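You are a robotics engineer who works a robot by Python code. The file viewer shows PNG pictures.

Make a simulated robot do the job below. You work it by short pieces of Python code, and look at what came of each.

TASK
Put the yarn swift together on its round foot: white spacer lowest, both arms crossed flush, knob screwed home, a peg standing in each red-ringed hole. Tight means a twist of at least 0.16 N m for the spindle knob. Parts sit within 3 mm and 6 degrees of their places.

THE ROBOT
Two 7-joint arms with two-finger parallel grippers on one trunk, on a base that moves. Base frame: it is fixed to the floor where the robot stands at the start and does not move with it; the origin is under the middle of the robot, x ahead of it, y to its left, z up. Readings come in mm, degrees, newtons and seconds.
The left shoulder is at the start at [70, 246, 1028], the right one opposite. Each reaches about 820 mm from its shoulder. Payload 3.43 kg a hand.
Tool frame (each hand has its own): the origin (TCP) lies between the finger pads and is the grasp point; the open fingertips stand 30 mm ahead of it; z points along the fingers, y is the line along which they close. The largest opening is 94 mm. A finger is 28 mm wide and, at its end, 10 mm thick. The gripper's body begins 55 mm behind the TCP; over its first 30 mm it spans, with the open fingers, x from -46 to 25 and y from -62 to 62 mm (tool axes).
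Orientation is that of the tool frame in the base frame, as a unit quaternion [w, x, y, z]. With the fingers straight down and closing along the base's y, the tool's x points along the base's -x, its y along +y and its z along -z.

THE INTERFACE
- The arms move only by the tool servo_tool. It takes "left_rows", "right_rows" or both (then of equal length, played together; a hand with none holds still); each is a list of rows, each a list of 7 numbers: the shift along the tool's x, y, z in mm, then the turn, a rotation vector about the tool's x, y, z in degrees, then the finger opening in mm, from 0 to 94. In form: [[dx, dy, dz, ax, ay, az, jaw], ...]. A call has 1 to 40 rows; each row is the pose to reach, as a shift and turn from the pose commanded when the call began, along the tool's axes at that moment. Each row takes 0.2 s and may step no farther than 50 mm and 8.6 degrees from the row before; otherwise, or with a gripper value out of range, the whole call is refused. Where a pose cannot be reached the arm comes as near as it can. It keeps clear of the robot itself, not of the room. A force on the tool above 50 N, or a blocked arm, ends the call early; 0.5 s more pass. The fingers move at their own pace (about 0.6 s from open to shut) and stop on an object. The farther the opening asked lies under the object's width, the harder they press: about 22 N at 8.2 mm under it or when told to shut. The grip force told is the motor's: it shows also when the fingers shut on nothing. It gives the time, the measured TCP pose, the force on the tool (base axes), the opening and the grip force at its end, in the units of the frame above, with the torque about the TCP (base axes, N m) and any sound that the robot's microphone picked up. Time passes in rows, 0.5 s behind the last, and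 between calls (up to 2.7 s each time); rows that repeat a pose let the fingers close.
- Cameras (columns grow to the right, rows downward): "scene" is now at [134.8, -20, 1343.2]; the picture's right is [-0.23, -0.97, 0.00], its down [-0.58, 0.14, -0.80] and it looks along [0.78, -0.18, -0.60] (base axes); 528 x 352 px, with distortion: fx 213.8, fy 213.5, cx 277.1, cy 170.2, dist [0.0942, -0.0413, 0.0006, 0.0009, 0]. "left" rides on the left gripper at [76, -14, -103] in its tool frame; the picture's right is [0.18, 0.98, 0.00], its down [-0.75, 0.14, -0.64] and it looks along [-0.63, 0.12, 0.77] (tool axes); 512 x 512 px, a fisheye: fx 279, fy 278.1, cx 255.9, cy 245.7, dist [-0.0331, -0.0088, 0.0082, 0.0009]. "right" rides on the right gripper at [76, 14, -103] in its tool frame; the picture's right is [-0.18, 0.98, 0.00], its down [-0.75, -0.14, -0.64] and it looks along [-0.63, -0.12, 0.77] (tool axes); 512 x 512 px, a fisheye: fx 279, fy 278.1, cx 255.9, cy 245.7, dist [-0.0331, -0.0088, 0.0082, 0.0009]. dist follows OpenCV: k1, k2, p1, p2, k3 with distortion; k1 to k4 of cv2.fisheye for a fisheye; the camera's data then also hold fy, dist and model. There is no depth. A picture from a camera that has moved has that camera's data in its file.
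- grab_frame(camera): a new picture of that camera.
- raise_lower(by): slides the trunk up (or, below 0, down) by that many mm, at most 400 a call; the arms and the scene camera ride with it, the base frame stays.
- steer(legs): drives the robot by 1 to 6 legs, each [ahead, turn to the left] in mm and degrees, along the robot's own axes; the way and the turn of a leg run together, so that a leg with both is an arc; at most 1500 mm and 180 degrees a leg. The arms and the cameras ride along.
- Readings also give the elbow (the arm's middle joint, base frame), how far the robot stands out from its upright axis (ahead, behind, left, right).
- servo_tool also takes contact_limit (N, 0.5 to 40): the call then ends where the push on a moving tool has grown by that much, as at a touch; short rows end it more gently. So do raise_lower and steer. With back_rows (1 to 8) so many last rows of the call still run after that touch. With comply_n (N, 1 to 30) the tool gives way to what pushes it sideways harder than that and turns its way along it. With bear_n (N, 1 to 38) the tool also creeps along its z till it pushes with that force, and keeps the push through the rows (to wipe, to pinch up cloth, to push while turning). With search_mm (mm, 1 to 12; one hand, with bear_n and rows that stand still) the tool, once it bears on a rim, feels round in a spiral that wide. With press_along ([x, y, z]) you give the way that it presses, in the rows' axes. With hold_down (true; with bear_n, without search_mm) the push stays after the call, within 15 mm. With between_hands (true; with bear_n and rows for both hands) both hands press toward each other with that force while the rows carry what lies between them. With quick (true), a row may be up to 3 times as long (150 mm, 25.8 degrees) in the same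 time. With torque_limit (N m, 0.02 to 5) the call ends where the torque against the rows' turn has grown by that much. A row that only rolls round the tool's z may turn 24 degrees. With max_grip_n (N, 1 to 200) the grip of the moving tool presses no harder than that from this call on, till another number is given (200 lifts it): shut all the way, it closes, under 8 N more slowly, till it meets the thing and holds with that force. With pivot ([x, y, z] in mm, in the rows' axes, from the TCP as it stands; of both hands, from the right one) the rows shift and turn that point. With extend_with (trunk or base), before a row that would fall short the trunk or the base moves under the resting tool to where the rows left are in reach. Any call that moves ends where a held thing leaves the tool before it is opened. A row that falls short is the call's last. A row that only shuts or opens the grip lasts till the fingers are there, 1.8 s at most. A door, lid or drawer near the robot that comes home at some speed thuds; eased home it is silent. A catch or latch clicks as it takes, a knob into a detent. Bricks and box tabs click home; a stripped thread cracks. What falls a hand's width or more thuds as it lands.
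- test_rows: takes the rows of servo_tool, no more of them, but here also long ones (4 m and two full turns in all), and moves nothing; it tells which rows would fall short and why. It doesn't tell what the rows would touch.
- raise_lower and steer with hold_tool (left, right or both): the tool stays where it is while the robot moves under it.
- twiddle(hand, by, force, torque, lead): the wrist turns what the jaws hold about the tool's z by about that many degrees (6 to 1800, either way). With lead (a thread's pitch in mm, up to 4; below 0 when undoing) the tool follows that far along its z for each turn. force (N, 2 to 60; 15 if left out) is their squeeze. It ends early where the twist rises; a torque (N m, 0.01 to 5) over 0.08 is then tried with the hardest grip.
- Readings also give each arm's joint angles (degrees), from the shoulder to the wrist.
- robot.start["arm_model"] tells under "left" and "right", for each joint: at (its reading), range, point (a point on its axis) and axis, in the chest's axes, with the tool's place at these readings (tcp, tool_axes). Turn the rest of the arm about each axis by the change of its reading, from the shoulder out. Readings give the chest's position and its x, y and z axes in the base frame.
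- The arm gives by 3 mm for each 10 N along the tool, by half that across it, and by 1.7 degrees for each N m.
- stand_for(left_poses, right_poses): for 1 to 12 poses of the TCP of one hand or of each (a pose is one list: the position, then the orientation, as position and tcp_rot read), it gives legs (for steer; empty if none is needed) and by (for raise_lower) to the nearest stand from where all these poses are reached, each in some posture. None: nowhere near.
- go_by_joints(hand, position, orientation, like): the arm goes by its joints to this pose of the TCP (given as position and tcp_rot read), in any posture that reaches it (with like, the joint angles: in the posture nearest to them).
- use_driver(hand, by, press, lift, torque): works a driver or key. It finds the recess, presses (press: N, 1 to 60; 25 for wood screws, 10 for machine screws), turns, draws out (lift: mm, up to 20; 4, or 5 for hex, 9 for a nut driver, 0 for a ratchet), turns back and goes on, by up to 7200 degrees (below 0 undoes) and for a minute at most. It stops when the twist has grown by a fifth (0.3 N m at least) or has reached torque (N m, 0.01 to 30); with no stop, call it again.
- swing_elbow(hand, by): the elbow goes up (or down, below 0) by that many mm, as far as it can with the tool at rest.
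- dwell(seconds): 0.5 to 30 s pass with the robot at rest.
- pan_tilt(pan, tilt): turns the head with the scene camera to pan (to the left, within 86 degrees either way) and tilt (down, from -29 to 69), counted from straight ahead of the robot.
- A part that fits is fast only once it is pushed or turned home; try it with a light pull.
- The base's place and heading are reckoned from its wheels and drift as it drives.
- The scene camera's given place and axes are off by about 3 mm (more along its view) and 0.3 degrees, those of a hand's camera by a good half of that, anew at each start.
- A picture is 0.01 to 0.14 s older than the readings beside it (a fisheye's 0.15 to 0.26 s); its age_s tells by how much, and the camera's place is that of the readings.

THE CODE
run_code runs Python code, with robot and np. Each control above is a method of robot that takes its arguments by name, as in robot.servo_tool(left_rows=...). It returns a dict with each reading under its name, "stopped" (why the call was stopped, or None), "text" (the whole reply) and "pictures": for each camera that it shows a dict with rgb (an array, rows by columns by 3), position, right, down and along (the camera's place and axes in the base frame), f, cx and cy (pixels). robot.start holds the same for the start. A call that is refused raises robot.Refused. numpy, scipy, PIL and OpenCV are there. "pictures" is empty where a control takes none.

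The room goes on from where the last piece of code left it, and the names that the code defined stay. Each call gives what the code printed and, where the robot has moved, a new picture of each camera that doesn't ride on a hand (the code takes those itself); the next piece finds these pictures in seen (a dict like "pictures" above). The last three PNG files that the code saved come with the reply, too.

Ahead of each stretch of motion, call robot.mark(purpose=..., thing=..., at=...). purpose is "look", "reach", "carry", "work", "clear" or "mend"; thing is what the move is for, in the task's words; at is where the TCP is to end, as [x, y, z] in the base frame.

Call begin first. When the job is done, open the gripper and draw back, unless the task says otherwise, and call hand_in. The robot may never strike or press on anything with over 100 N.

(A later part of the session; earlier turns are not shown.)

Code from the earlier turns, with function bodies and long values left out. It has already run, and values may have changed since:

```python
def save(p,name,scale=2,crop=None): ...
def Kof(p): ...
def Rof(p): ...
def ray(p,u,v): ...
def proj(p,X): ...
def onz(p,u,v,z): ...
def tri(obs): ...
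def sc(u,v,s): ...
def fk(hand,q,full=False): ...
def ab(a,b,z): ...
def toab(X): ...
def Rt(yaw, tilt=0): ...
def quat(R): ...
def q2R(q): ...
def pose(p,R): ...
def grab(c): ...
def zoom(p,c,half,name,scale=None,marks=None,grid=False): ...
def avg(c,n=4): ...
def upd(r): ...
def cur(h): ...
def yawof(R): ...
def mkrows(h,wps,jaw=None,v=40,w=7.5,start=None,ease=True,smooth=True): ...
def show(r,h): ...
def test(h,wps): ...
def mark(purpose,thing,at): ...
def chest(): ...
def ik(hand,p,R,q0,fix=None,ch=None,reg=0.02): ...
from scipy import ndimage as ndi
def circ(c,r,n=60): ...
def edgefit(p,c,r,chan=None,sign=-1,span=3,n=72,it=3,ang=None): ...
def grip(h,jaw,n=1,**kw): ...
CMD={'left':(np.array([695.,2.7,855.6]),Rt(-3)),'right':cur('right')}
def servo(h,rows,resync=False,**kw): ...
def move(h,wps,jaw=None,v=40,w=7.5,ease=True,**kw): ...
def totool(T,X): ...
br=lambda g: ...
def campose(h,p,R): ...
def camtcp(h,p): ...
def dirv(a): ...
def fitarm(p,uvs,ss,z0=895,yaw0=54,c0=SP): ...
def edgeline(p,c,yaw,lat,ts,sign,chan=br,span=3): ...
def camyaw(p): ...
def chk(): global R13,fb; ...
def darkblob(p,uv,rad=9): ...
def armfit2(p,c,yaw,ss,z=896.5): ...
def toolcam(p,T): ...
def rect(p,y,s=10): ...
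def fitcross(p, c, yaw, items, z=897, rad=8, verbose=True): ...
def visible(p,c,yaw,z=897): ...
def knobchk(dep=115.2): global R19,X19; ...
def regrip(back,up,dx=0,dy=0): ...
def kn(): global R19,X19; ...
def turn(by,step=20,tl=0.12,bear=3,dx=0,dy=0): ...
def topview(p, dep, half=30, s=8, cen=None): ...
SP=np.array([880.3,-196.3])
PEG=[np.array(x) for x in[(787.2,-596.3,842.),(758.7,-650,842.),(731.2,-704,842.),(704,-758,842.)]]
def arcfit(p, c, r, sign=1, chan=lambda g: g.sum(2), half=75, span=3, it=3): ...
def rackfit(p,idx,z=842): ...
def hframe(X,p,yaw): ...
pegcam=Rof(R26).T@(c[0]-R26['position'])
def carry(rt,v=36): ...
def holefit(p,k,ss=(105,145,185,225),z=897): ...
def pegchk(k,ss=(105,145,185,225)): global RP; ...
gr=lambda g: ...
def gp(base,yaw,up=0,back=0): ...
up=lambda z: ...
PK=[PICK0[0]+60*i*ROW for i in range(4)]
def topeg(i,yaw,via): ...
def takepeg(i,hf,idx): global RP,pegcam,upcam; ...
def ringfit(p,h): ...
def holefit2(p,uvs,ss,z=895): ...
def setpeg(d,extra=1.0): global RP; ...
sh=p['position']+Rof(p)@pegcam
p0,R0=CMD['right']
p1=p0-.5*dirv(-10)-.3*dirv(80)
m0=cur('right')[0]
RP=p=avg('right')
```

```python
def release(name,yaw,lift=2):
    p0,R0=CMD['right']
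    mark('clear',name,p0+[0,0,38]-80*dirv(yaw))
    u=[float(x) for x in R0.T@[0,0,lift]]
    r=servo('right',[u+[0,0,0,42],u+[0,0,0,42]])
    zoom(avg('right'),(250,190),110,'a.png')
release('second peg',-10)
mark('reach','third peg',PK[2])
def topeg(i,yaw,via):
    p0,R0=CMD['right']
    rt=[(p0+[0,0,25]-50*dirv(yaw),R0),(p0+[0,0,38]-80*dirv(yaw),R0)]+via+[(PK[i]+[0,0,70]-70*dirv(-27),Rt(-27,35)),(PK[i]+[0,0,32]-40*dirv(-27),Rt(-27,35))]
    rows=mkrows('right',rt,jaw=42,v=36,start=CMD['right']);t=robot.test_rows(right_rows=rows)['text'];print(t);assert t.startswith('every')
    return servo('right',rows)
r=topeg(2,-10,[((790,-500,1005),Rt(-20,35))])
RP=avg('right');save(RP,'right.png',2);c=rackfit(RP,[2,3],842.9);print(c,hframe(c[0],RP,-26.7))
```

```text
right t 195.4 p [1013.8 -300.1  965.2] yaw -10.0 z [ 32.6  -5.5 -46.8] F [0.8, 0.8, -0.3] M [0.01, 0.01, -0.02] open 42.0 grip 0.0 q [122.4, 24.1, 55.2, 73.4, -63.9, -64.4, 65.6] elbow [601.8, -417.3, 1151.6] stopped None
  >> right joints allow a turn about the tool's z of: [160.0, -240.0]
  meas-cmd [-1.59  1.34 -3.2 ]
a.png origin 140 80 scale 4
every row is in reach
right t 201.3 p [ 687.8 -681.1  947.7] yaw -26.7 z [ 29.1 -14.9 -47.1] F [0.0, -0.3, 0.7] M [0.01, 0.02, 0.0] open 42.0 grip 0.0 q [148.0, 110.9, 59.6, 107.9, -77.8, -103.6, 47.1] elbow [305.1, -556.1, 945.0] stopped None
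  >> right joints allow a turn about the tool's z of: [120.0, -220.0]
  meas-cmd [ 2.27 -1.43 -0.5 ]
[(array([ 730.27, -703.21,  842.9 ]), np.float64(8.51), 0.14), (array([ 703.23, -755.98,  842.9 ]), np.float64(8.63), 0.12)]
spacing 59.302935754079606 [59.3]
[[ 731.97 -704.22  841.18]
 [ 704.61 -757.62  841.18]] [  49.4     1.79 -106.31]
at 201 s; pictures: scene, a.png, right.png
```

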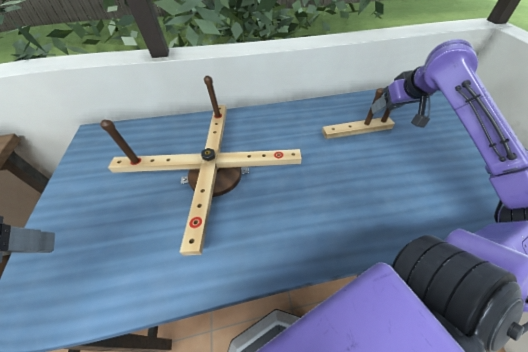

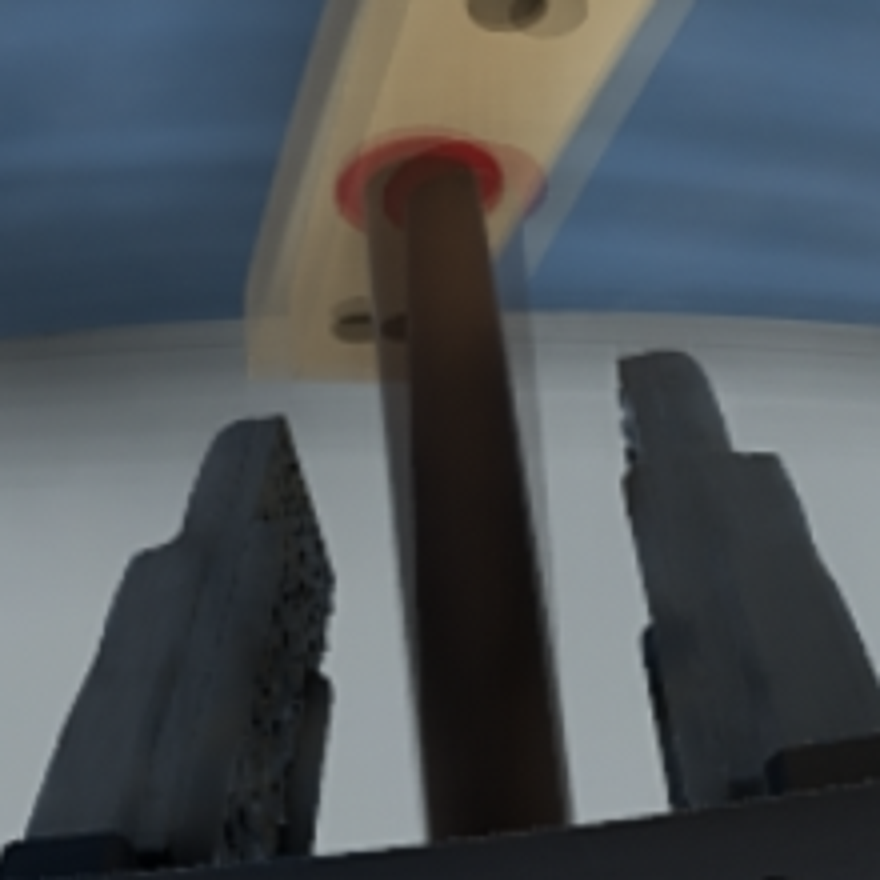

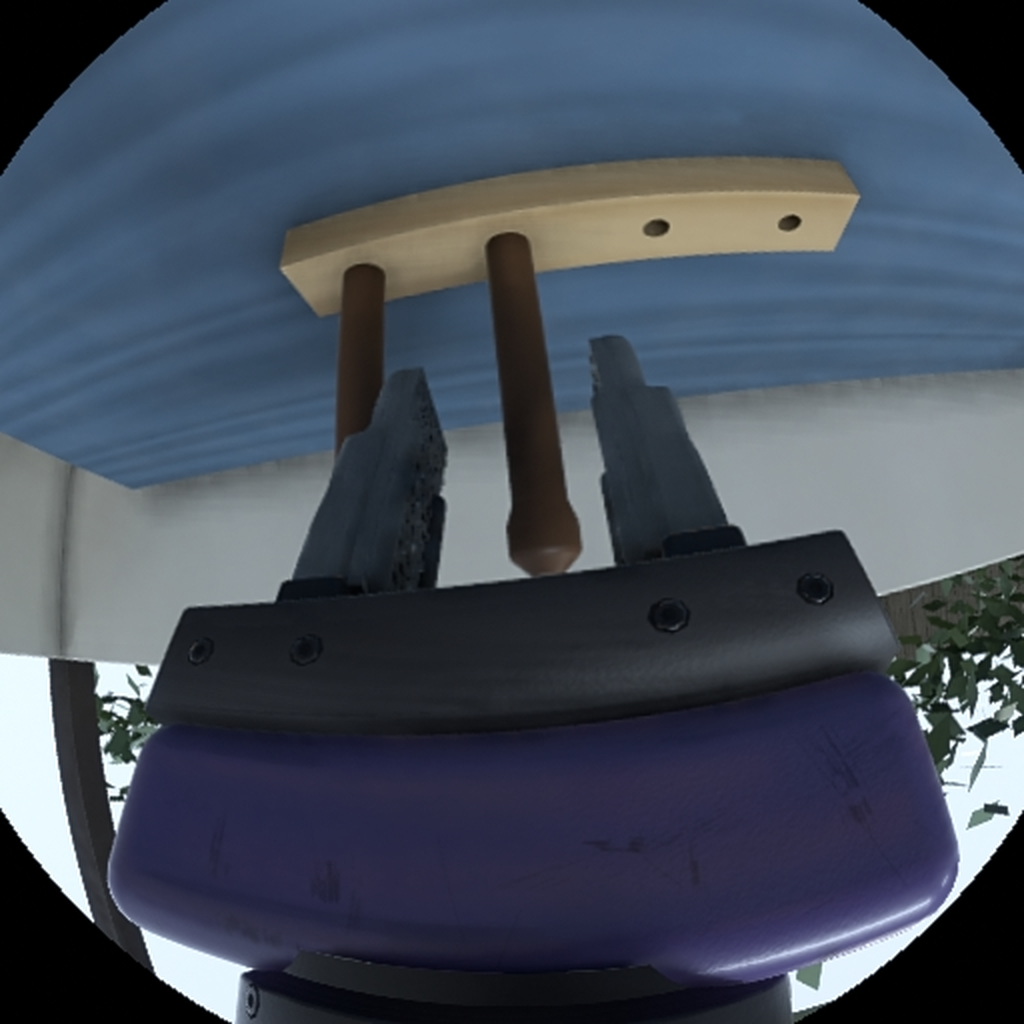

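```python
def avg(c,n=5):
    ps=[grab(c) for i in range(n)];p=dict(ps[-1]);p['rgb']=np.median([x['rgb'] for x in ps],0).round().astype(np.uint8);return p
def rackfit(p,idx,z=842.9):
    cs=[]
    for i in range(4):
        X=np.r_[PEG[i][:2]-[1.5,-.5],z]
        cs.append(arcfit(p,X,8.85,span=4) if i in idx else edgefit(p,onz(p,*darkblob(p,proj(p,X)[0],8),z),5.2,sign=1,span=1.5))
    print([x[1:] for x in cs]);c=np.array([x[0] for x in cs]);d=np.linalg.norm(np.diff(c,axis=0),axis=1);print('spacing',d)
    c=p['position']+(c-p['position'])*60/d.mean();return c[idx[0]:]
c=rackfit(RP,[2,3]);hf=hframe(c[0],RP,-26.7);print(c,hf)
assert abs(hf[0]-48)<4
takepeg(2,hf,[2,3])
p0,R0=CMD['right'];CY=53.6
H=[np.r_[SP,895.5]+185*dirv(CY+90*k)-[2,0,0] for k in range(4)]
mark('carry','third peg',gp(H[1],15)[0])
r=carry([(p0+[0,0,80],R0),((770,-520,1025),Rt(-18,35)),((765,-300,1025),Rt(0,35)),gp(H[1],15,45),gp(H[1],15,28)])
RP=avg('right');save(RP,'right.png',2)
```

```text
[(np.float64(5.35), 0.09), (np.float64(5.31), 0.15), (np.float64(8.53), 0.13), (np.float64(8.58), 0.09)]
spacing [59.16 59.17 59.23]
[[ 732.09 -704.28  840.89]
 [ 704.74 -757.74  840.89]] [  49.55    1.78 -106.6 ]
right t 203.5 p [ 724.  -697.1  913.1] yaw -26.7 z [ 29.1 -14.9 -47.1] F [0.3, 0.4, 1.1] M [-0.01, -0.02, 0.01] open 20.9 grip 22.0 q [147.4, 105.2, 50.7, 101.0, -82.9, -90.1, 42.5] elbow [322.6, -562.8, 964.7] stopped None
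  >> right joints allow a turn about the tool's z of: [130.0, -210.0]
  meas-cmd [ 1.09 -0.62 -0.5 ]
[(np.float64(5.51), 0.14), (np.float64(5.56), 0.08), (np.float64(8.79), 0.04), (np.float64(8.86), 0.0)]
spacing [60.5  60.39 60.04]
[[ 729.23 -702.99  843.48]
 [ 701.78 -756.05  843.48]] [  7.64  -1.4  -70.01]
every row is in reach
right t 208.9 p [721.  -90.8 996. ] yaw 15.5 z [ 31.5   8.9 -47.1] F [-0.8, 0.8, -0.1] M [0.04, -0.01, -0.01] open 20.9 grip 21.5 q [145.2, 30.4, 71.6, 130.7, -61.0, -69.0, 94.2] elbow [515.8, -428.4, 1233.1] stopped None
  >> right joints allow a turn about the tool's z of: [90.0, -310.0]
  meas-cmd [-0.09 -2.06 -0.5 ]
at 209 s; pictures: scene, right.png
```

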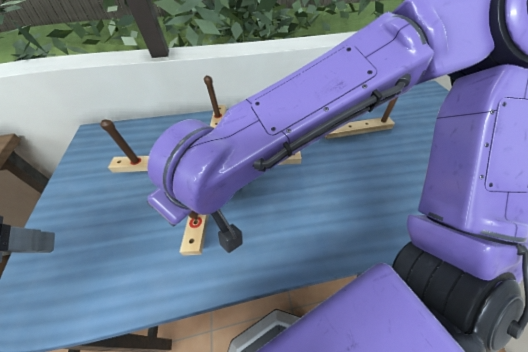

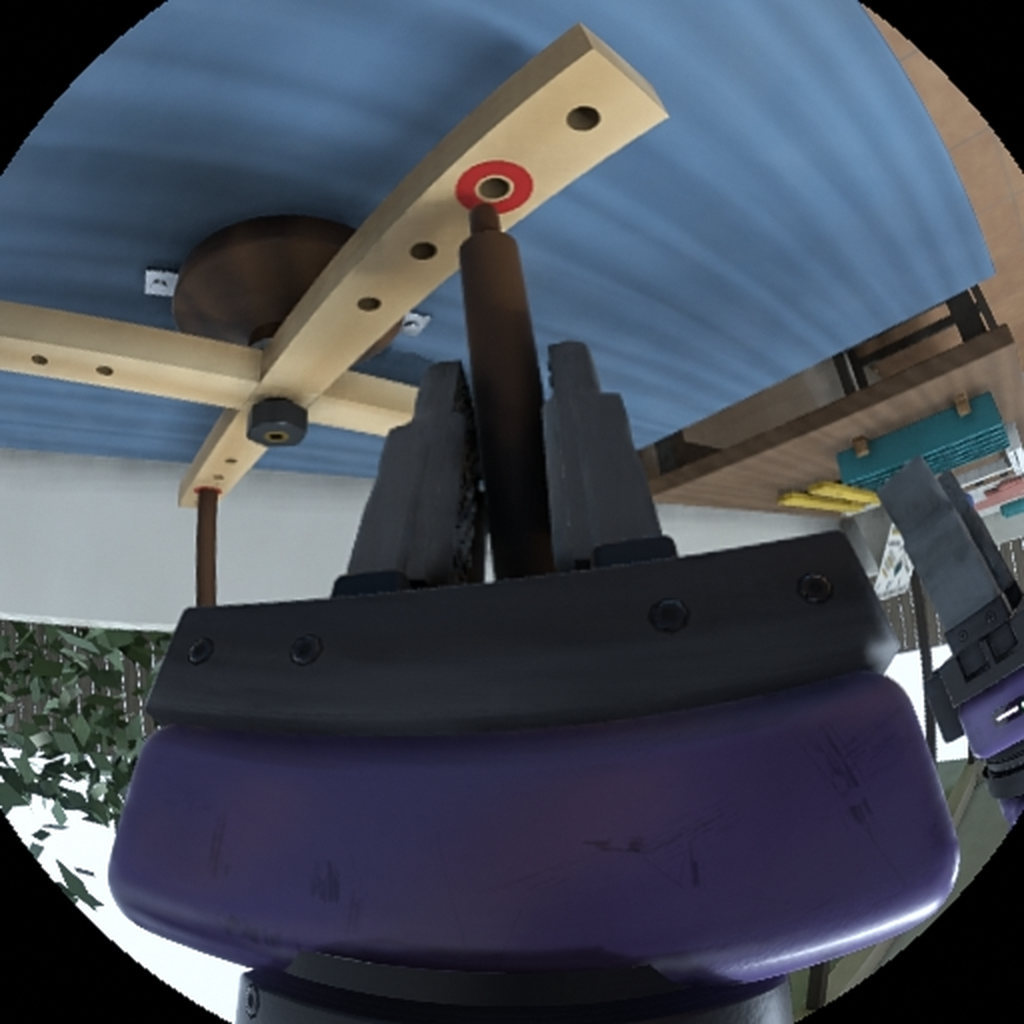

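```python
sh=RP['position']+Rof(RP)@pegcam
h=holefit2(RP,[sc(369,303,2),sc(423,251,2),sc(494,187,2),sc(583,118,2)],(105,145,185,225));print(h-sh);ringfit(RP,h)
zoom(RP,(243,105),45,'a.png',marks=[proj(RP,circ(sh,8.85)),proj(RP,circ(sh-[0,0,15],4.5)),proj(RP,circ(h,5))])
LL=avg('left');zl=zoom(LL,proj(LL,h+[0,0,15])[0],32,'b.png')
```

```text
[(np.float64(4.99), 0.19), (np.float64(5.09), 0.12), (np.float64(5.07), 0.12), (np.float64(5.15), 0.12)]
scale 1.0129 yaw 143.7 res 0.04 hole [728.02 -86.58 896.83] at z0 [729.68 -86.27 895.  ]
[  0.61   4.37 -29.43]
ring r 12.93 0.11 -> [728.22 -86.58 896.83]
a.png origin 198 60 scale 11
b.png origin 7 105 scale 15
at 209 s; pictures: a.png, b.png
```

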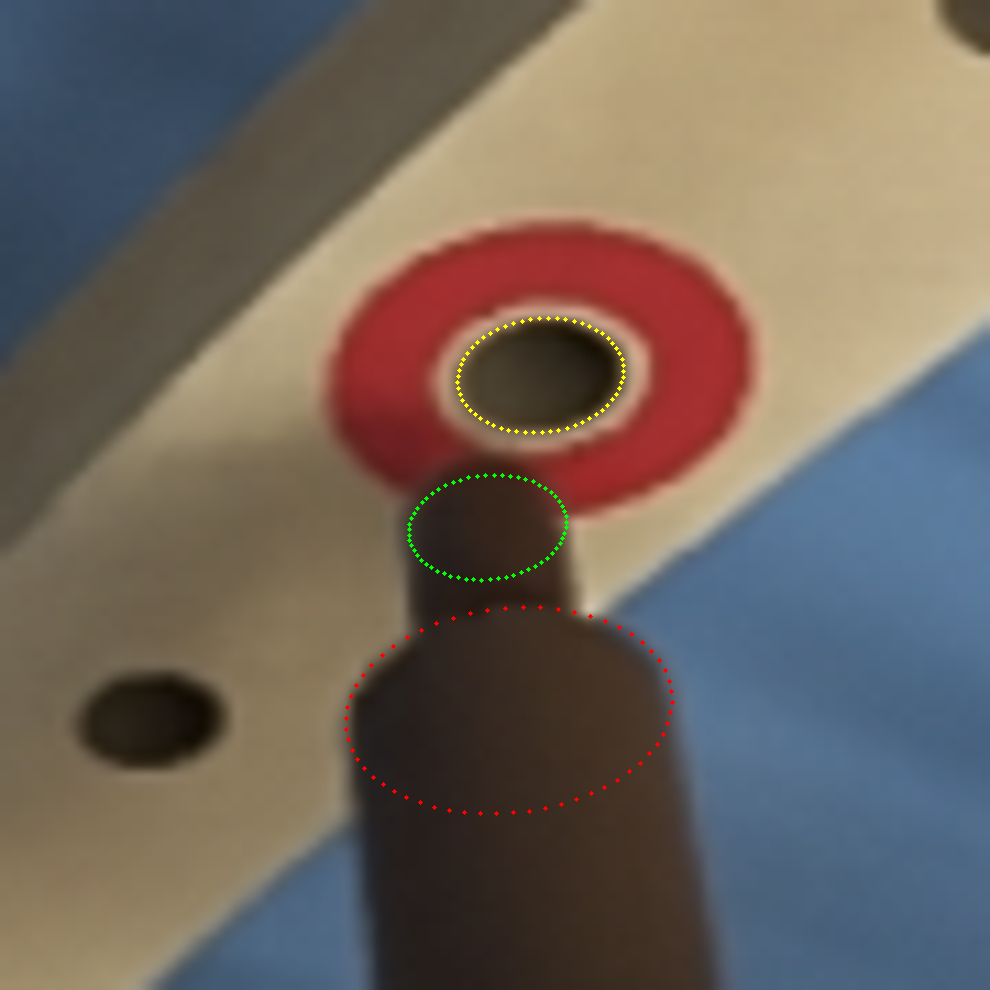

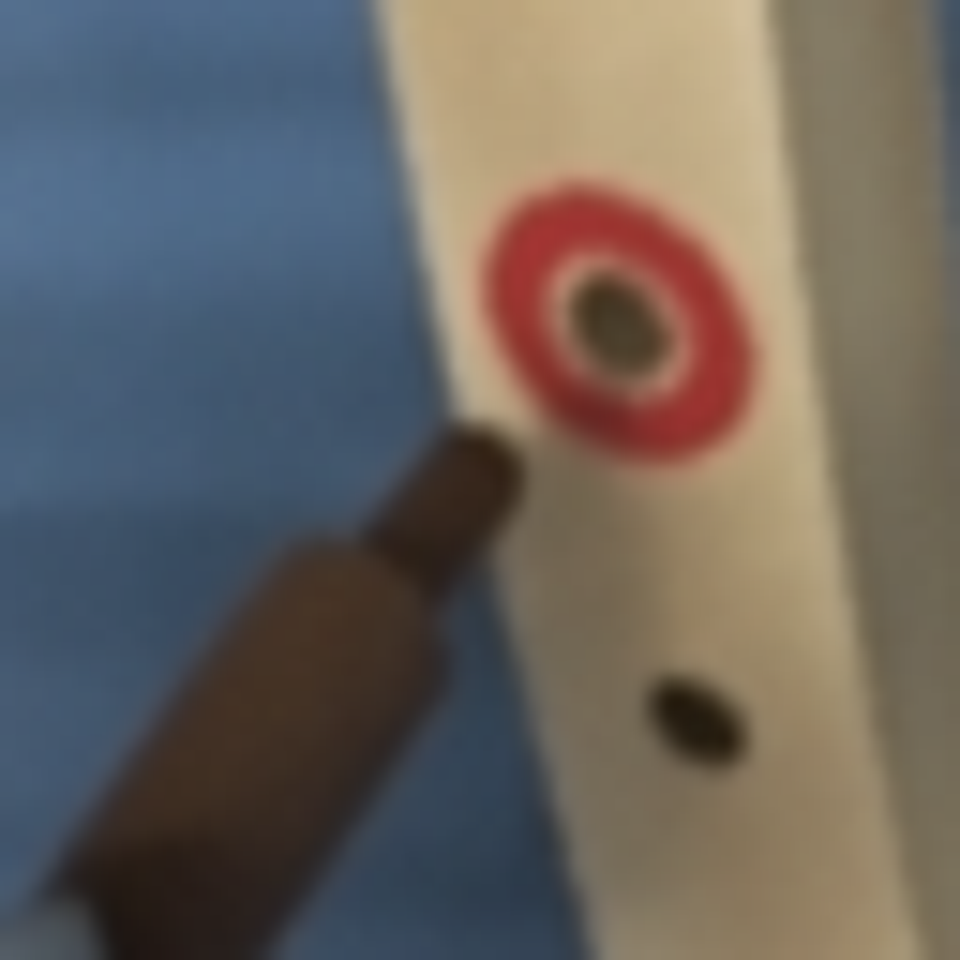

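```python
def sidechk(LL,uvhole,uvtip,hz):
    hh=onz(LL,*uvhole,hz);o,d=ray(LL,*uvtip);n=np.array([-d[1],d[0],0]);n/=np.linalg.norm(n);e=(hh-o)@n;print('side: move peg by',round(e,2),'along',n);return e,n
e,n=sidechk(LL,zl(619,325),zl(475,468),896.8);print('predicted',(h-sh)@n)
d=h-sh;p0,R0=CMD['right']
r=move('right',[(p0+[d[0],d[1],d[2]+20.3],R0)],v=4,ease=False)
def recheck(h,k,ss=(105,145,225)):
    global RP,sh
    RP=p=avg('right');sh=p['position']+Rof(p)@pegcam
    a0=np.degrees(np.arctan2(*(p['position']-h)[1::-1]))
    c,rr,e=edgefit(p,h,13,chan=gr,sign=1,span=4,ang=a0+np.arange(-130,131,5));hr=p['position']+(c-p['position'])*12.93/rr;print('ring',rr,e,hr-sh)
    uvs=[darkblob(p,proj(p,c+(s-185)*dirv(CY+90*k))[0],7) for s in ss]
    h2=holefit2(p,uvs,ss,c[2]);h3=onz(p,*proj(p,c)[0],h2[2]);print('holes',h2-sh,h3-sh)
    zoom(p,(243,105),45,'a.png',marks=[proj(p,circ(sh,8.85)),proj(p,circ(sh-[0,0,16.5],4.5)),proj(p,circ(h3,5))])
    return h3
h=recheck(h,1,(105,145,225))
LL=avg('left');zl=zoom(LL,proj(LL,h+[0,0,15])[0],32,'b.png')
```

```text
side: move peg by 1.86 along [0.98 0.19 0.  ]
predicted 1.4288471565151053
right t 210.0 p [720.2 -86.6 986.2] yaw 15.5 z [ 31.5   8.9 -47.1] F [-0.3, -0.3, -1.2] M [-0.01, 0.0, 0.03] open 20.9 grip 21.5 q [143.8, 29.0, 71.7, 131.0, -63.3, -68.7, 96.3] elbow [522.5, -424.3, 1230.3] stopped None
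  >> right joints allow a turn about the tool's z of: [90.0, -290.0]
  meas-cmd [-1.5  -2.22 -1.17]
ring 12.75 0.01 [  0.23  -0.08 -20.85]
[(np.float64(4.74), 0.17), (np.float64(4.86), 0.12), (np.float64(4.97), 0.06)]
scale 0.9808 yaw 143.4 res 0.17 hole [728.7  -84.44 894.26] at z0 [726.25 -84.82 896.83]
holes [  0.72   0.02 -21.56] [  0.91   0.02 -21.56]
a.png origin 198 60 scale 11
b.png origin 9 103 scale 15
at 210 s; pictures: scene, a.png, b.png
```

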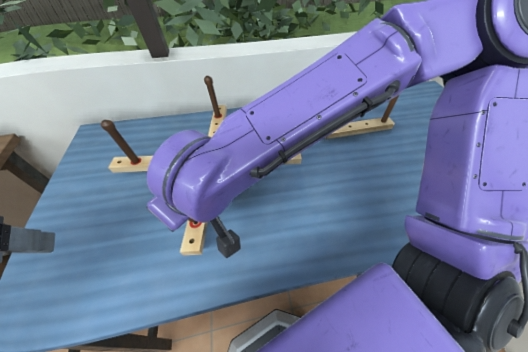

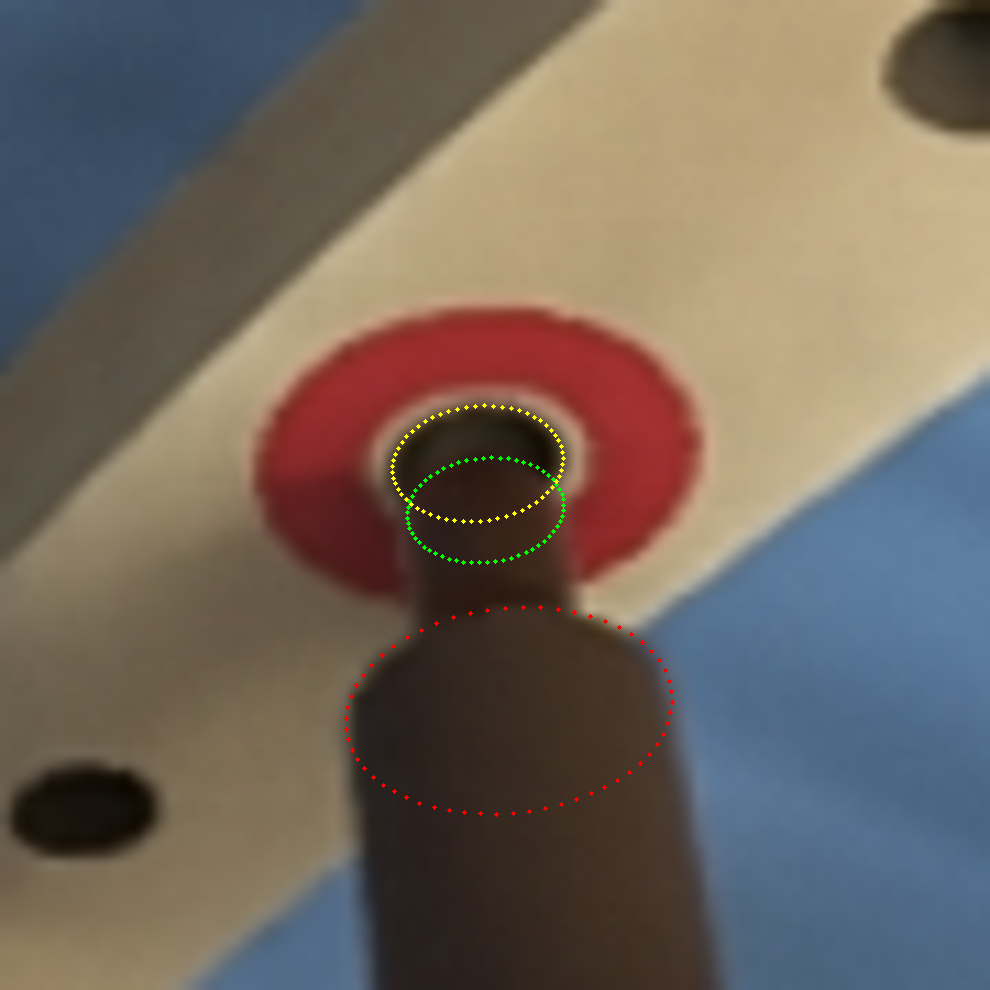

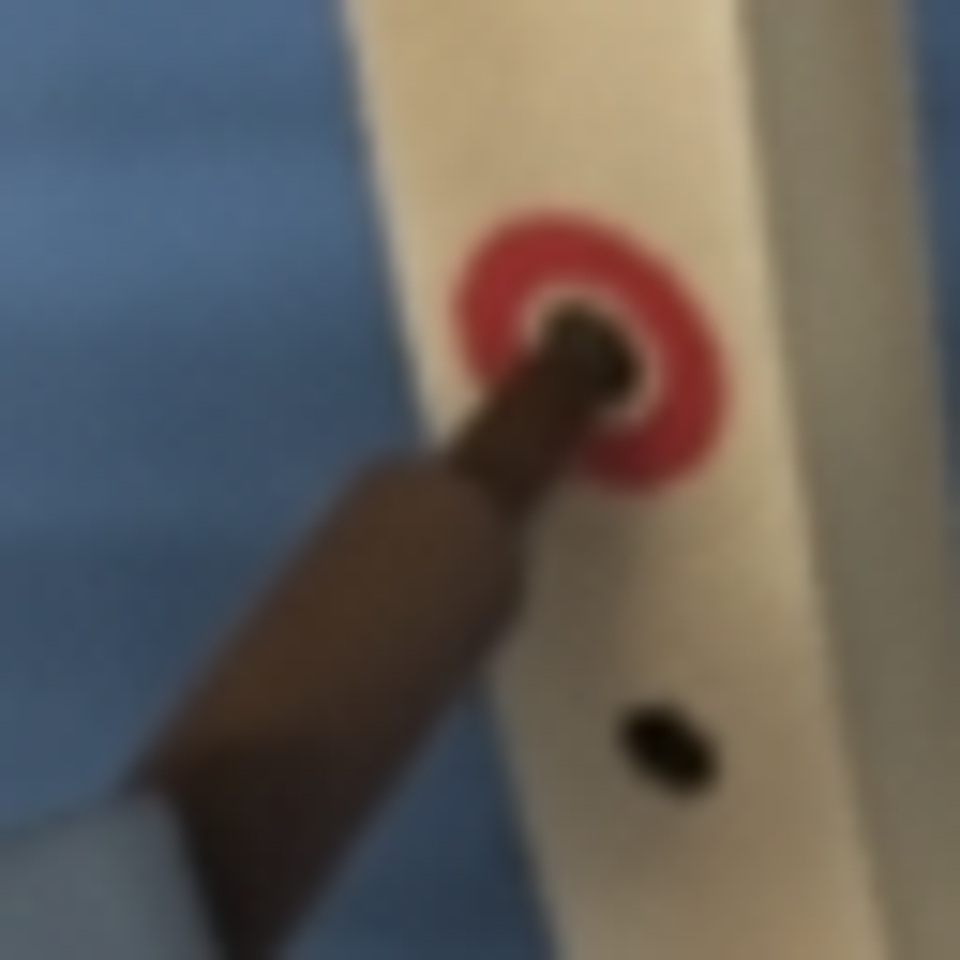

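```python
e,n=sidechk(LL,zl(589,354),zl(515,445),896.8)
p0,R0=CMD['right'];p1=p0+np.clip((e+.7)/2,.3,1.1)*dirv(13);m0=cur('right')[0]
r=move('right',[(p1-[0,0,1.5],R0),(p1-[0,0,22.5],R0)],v=2.2,ease=False,contact_limit=3)
print(cur('right')[0]-m0)
RP=p=avg('right');zoom(p,(243,110),45,'a.png')
LL=avg('left');zl=zoom(LL,proj(LL,h+[0,0,15])[0],32,'b.png')
```

```text
side: move peg by 0.05 along [0.98 0.2  0.  ]
right t 212.7 p [721.4 -85.2 965.1] yaw 15.5 z [ 31.5   8.9 -47.1] F [0.1, 0.5, 0.2] M [0.04, 0.02, 0.01] open 20.9 grip 22.0 q [142.7, 27.8, 69.3, 132.5, -68.3, -66.1, 99.0] elbow [529.9, -419.3, 1230.6] stopped None
  >> right joints allow a turn about the tool's z of: [90.0, -280.0]
  meas-cmd [-0.67 -0.91  0.23]
[  1.2   1.4 -21.1]
a.png origin 198 65 scale 11
b.png origin 10 103 scale 15
at 213 s; pictures: scene, a.png, b.png
```

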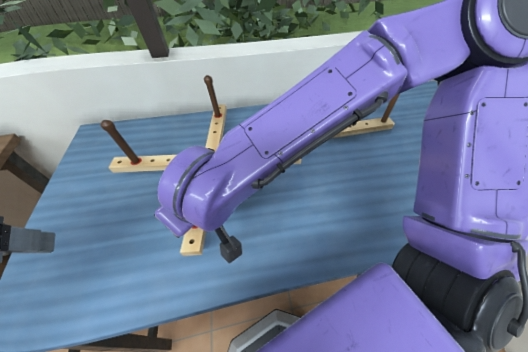

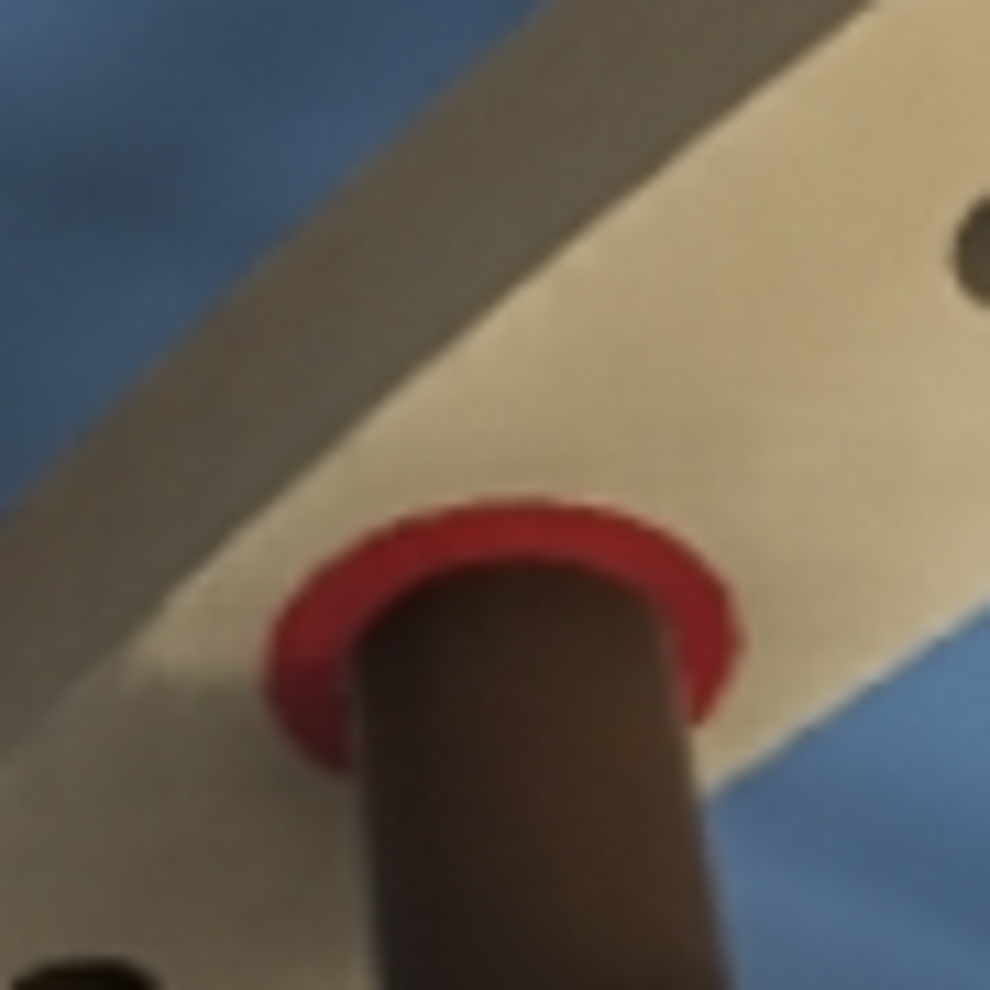

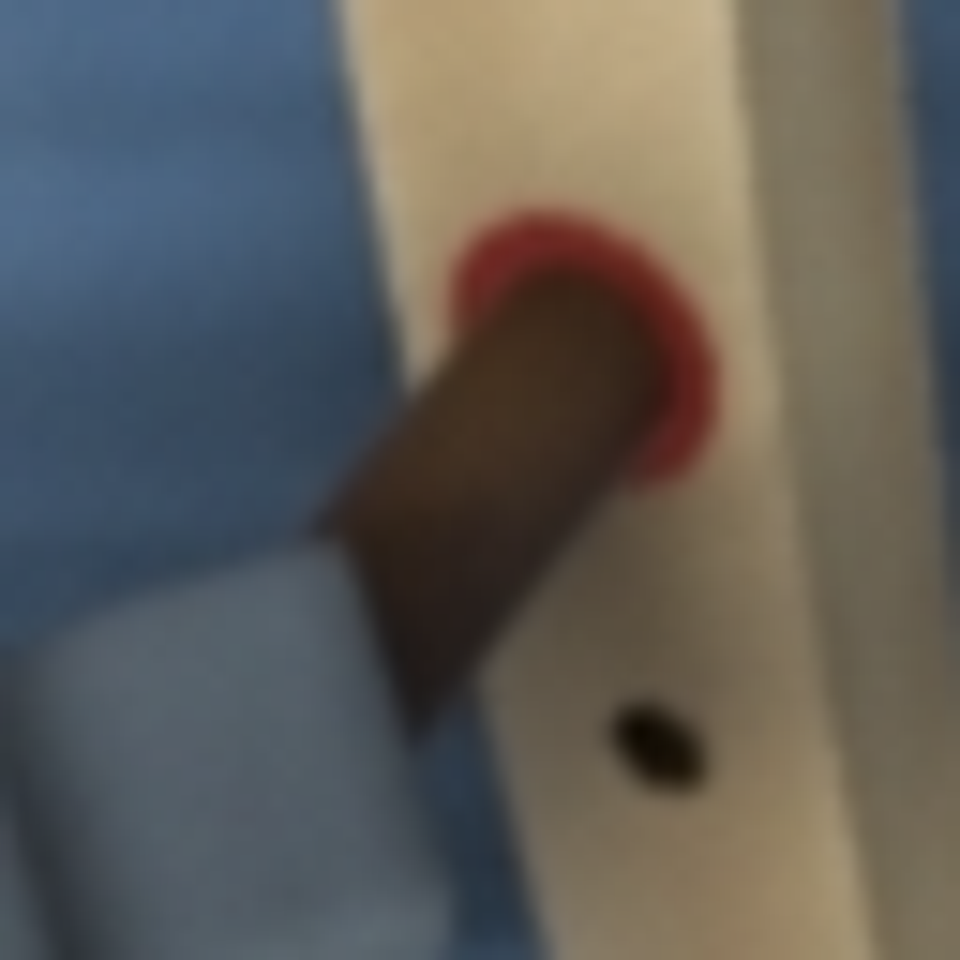

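```python
p0,R0=CMD['right']
rt=[(p0-R0[:,2]*85,R0),(p0-R0[:,2]*110,R0),((740,-300,1045),Rt(-3,35)),((730,-520,1015),Rt(-20,35)),(PK[3]+[0,0,70]-70*dirv(-27),Rt(-27,35)),(PK[3]+[0,0,32]-40*dirv(-27),Rt(-27,35))]
t=robot.test_rows(right_rows=mkrows('right',rt,jaw=42,v=36,start=CMD['right']))['text'];print(t);assert t.startswith('every')
release('third peg',15,-1)
mark('reach','fourth peg',PK[3])
r=move('right',rt,jaw=42,v=36)
RP=avg('right');save(RP,'right.png',2);c=rackfit(RP,[3],842.9);hf=hframe(c[0],RP,-26.7);print(c,hf)
```

```text
every row is in reach
right t 213.5 p [721.1 -87.3 964.9] yaw 15.5 z [ 31.5   8.9 -47.1] F [0.3, -0.5, 0.2] M [0.01, 0.0, -0.02] open 41.9 grip 0.1 q [142.7, 27.7, 69.2, 132.6, -68.5, -65.9, 99.1] elbow [532.1, -420.1, 1228.1] stopped None
  >> right joints allow a turn about the tool's z of: [90.0, -280.0]
  meas-cmd [-0.97 -3.01  1.03]
a.png origin 140 80 scale 4
right t 219.1 p [ 658.9 -734.9  947.9] yaw -26.7 z [ 29.  -14.8 -47.2] F [-0.1, -0.2, 0.1] M [0.03, -0.03, -0.03] open 41.9 grip 0.1 q [149.6, 112.3, 62.0, 99.4, -77.0, -104.7, 37.3] elbow [303.5, -556.3, 939.5] stopped None
  >> right joints allow a turn about the tool's z of: [130.0, -210.0]
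  meas-cmd [ 0.8  -1.86 -0.3 ]
[(np.float64(5.34), 0.16), (np.float64(5.33), 0.15), (np.float64(5.32), 0.14), (np.float64(8.71), 0.01)]
spacing [59.56 59.33 59.47]
[[ 702.01 -756.39  841.55]] [  47.9     0.61 -105.92]
at 219 s; pictures: scene, a.png, right.png
```

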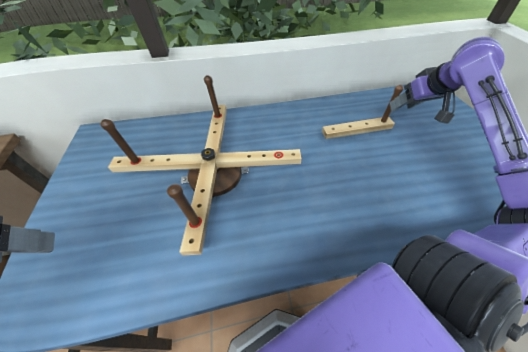

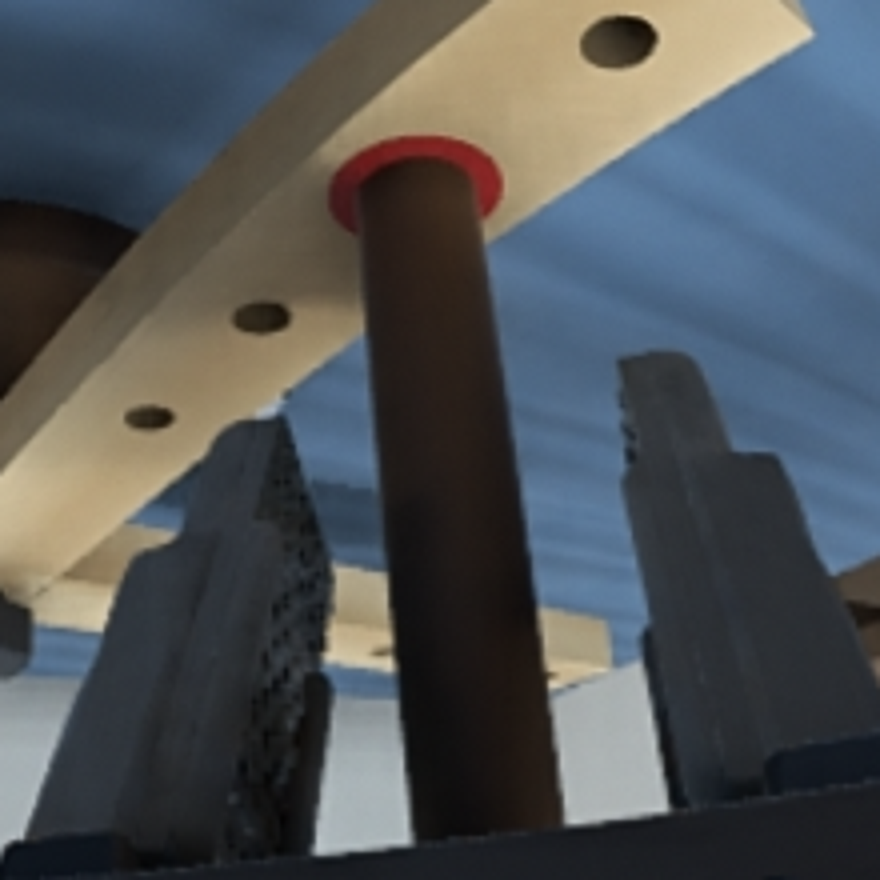

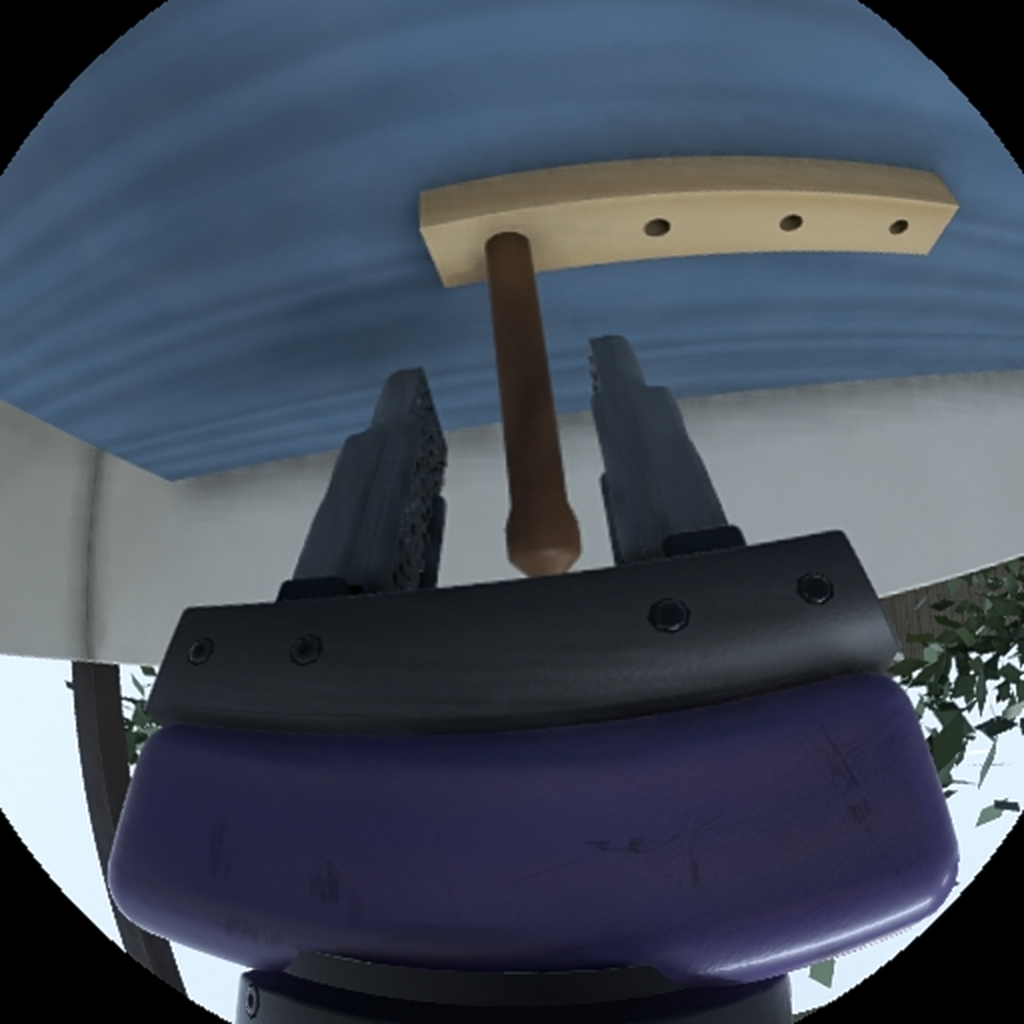

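```python
takepeg(3,hf+[0,-1,1],[3])
p0,R0=CMD['right']
mark('carry','fourth peg',gp(H[2],-12)[0])
r=carry([(p0+[0,0,80],R0),((740,-560,1020),Rt(-20,35)),gp(H[2]+[0,2,0],-12,45),gp(H[2]+[0,2,0],-12,29)])
RP=avg('right');save(RP,'right.png',2)
```

```text
right t 221.3 p [ 694.  -754.2  915.6] yaw -26.7 z [ 29.1 -14.6 -47.1] F [-0.2, -0.7, -0.2] M [-0.01, -0.02, 0.0] open 20.8 grip 21.3 q [149.6, 107.3, 53.1, 92.1, -80.6, -91.7, 31.8] elbow [316.9, -562.4, 956.8] stopped None
  >> right joints allow a turn about the tool's z of: [140.0, -200.0]
  meas-cmd [ 0.96 -3.15  0.32]
[(np.float64(5.29), 0.22), (np.float64(5.33), 0.08), (np.float64(5.36), 0.08), (np.float64(8.62), 0.12)]
spacing [59.11 58.91 58.77]
[[ 702.39 -755.82  840.87]] [  9.37   1.63 -72.06]
every row is in reach
right t 225.4 p [ 759.5 -342.4  996.8] yaw -11.7 z [ 32.1  -6.7 -47. ] F [-0.1, 0.4, -0.4] M [0.02, 0.0, 0.04] open 20.7 grip 22.4 q [145.4, 69.7, 58.8, 132.8, -65.7, -93.1, 91.4] elbow [417.2, -557.6, 1115.0] stopped None
  >> right joints allow a turn about the tool's z of: [80.0, -260.0]
  meas-cmd [-0.61 -0.98 -0.7 ]
at 225 s; pictures: scene, right.png
```

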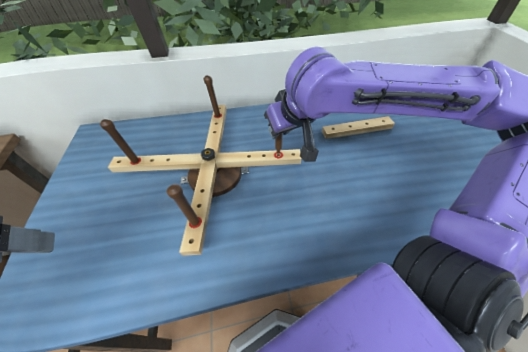

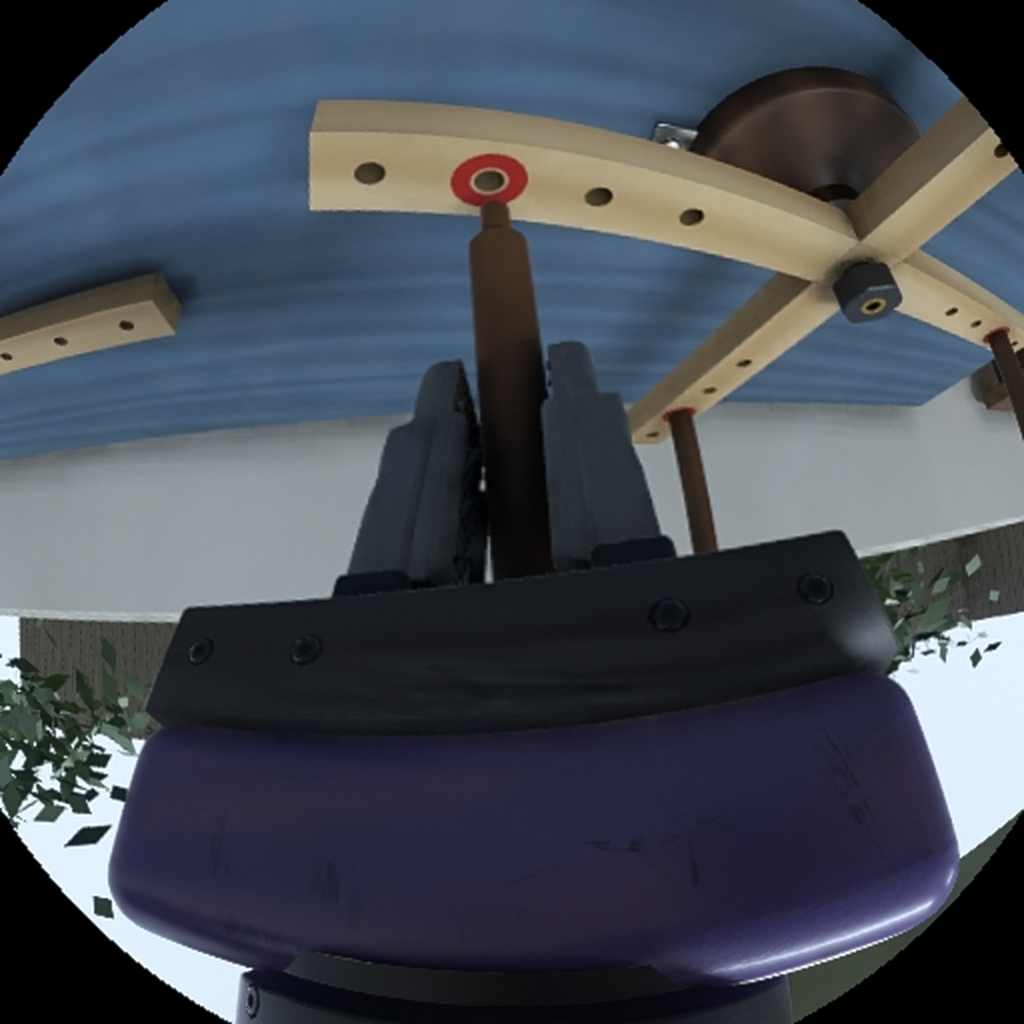

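```python
sh=RP['position']+Rof(RP)@pegcam
h=holefit2(RP,[sc(692,217,2),sc(598,196,2),sc(489,180,2),sc(370,173,2)],(105,145,185,225));print(h-sh);ringfit(RP,h)
def latprof(p,sh,zs,r):
    v=sh-p['position'];n=np.array([-v[1],v[0],0]);n/=np.linalg.norm(n);g=p['rgb'][...,1].astype(float);out=[]
    for z in zs:
        ls=np.linspace(-r-5,r+5,201);uv=proj(p,sh+[0,0,z]+np.outer(ls,n));s=ndi.map_coordinates(g,[uv[:,1],uv[:,0]],order=1);d=ndi.gaussian_filter1d(s,3,order=1,mode='nearest')
        a,b=ls[np.argmin(d)],ls[np.argmax(d)];out.append((z,round((a+b)/2,2),round(b-a,1)))
    print(np.array(out).T,n);return n
n=latprof(RP,sh,[-15,-12,-10],4.5);n=latprof(RP,sh,[5,15,25,35,45],9)
zoom(RP,(246,105),45,'a.png',marks=[proj(RP,circ(sh,8.85)),proj(RP,circ(sh-[0,0,16.5],4.5)),proj(RP,circ(h,5))])
```

```text
[(np.float64(4.91), 0.12), (np.float64(4.85), 0.06), (np.float64(4.97), 0.06), (np.float64(4.97), 0.06)]
scale 0.9824 yaw -125.8 res 0.06 hole [ 767.84 -343.91  892.45] at z0 [ 765.66 -343.23  895.  ]
[ -0.53   0.07 -31.03]
ring r 12.82 0.1 -> [ 768.95 -344.28  891.21]
[[-15.   -12.   -10.  ]
 [  0.33   0.43   0.24]
 [  9.2    8.8    8.6 ]] [0.3  0.96 0.  ]
[[  5.    15.    25.    35.    45.  ]
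 [ -0.14  -0.28  -0.42  -0.56 -11.06]
 [ 17.6   17.6   17.6   17.6   -2.8 ]] [0.3  0.96 0.  ]
a.png origin 201 60 scale 11
at 225 s; pictures: a.png
```

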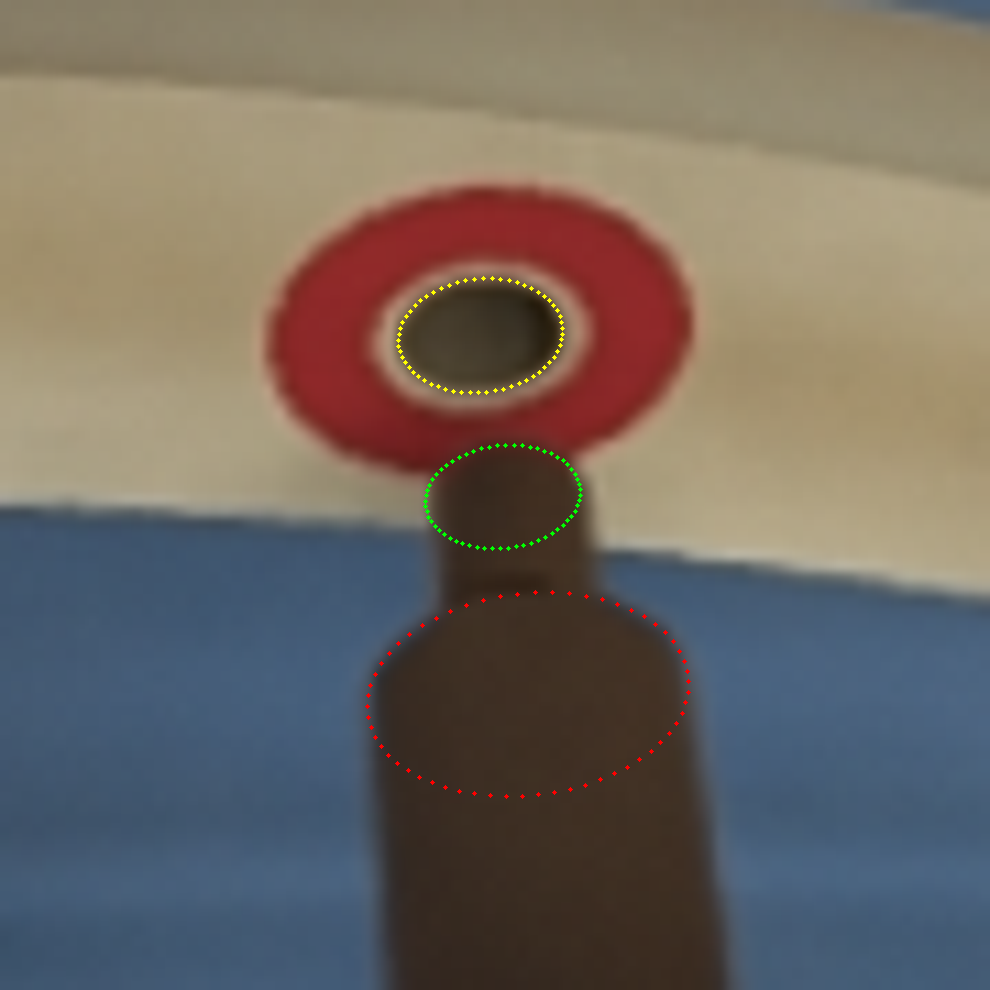

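```python
p0,R0=CMD['right']
r=move('right',[(p0+[-.1,-.4,-11],R0)],v=4,ease=False)
h=recheck(h,2,(105,145,225))
LL=avg('left');zl=zoom(LL,proj(LL,h+[0,0,15])[0],25,'b.png')
```

```text
right t 226.6 p [ 760.4 -342.9  986.4] yaw -11.8 z [ 32.   -6.9 -47. ] F [-0.8, 0.0, -0.2] M [-0.02, 0.01, 0.04] open 20.7 grip 22.3 q [144.5, 70.1, 57.8, 133.7, -68.0, -91.9, 91.6] elbow [417.4, -556.2, 1110.6] stopped None
  >> right joints allow a turn about the tool's z of: [80.0, -260.0]
  meas-cmd [ 0.39 -1.08 -0.1 ]
ring 13.02 0.01 [ -0.06  -0.48 -18.75]
[(np.float64(5.05), 0.13), (np.float64(5.08), 0.12), (np.float64(5.15), 0.07)]
scale 1.0098 yaw -125.8 res 0.12 hole [ 768.64 -344.68  893.75] at z0 [ 769.86 -345.07  892.45]
holes [ -0.52  -0.37 -18.38] [ -0.41  -0.37 -18.38]
a.png origin 198 60 scale 11
b.png origin -36 179 scale 20
at 227 s; pictures: scene, a.png, b.png
```

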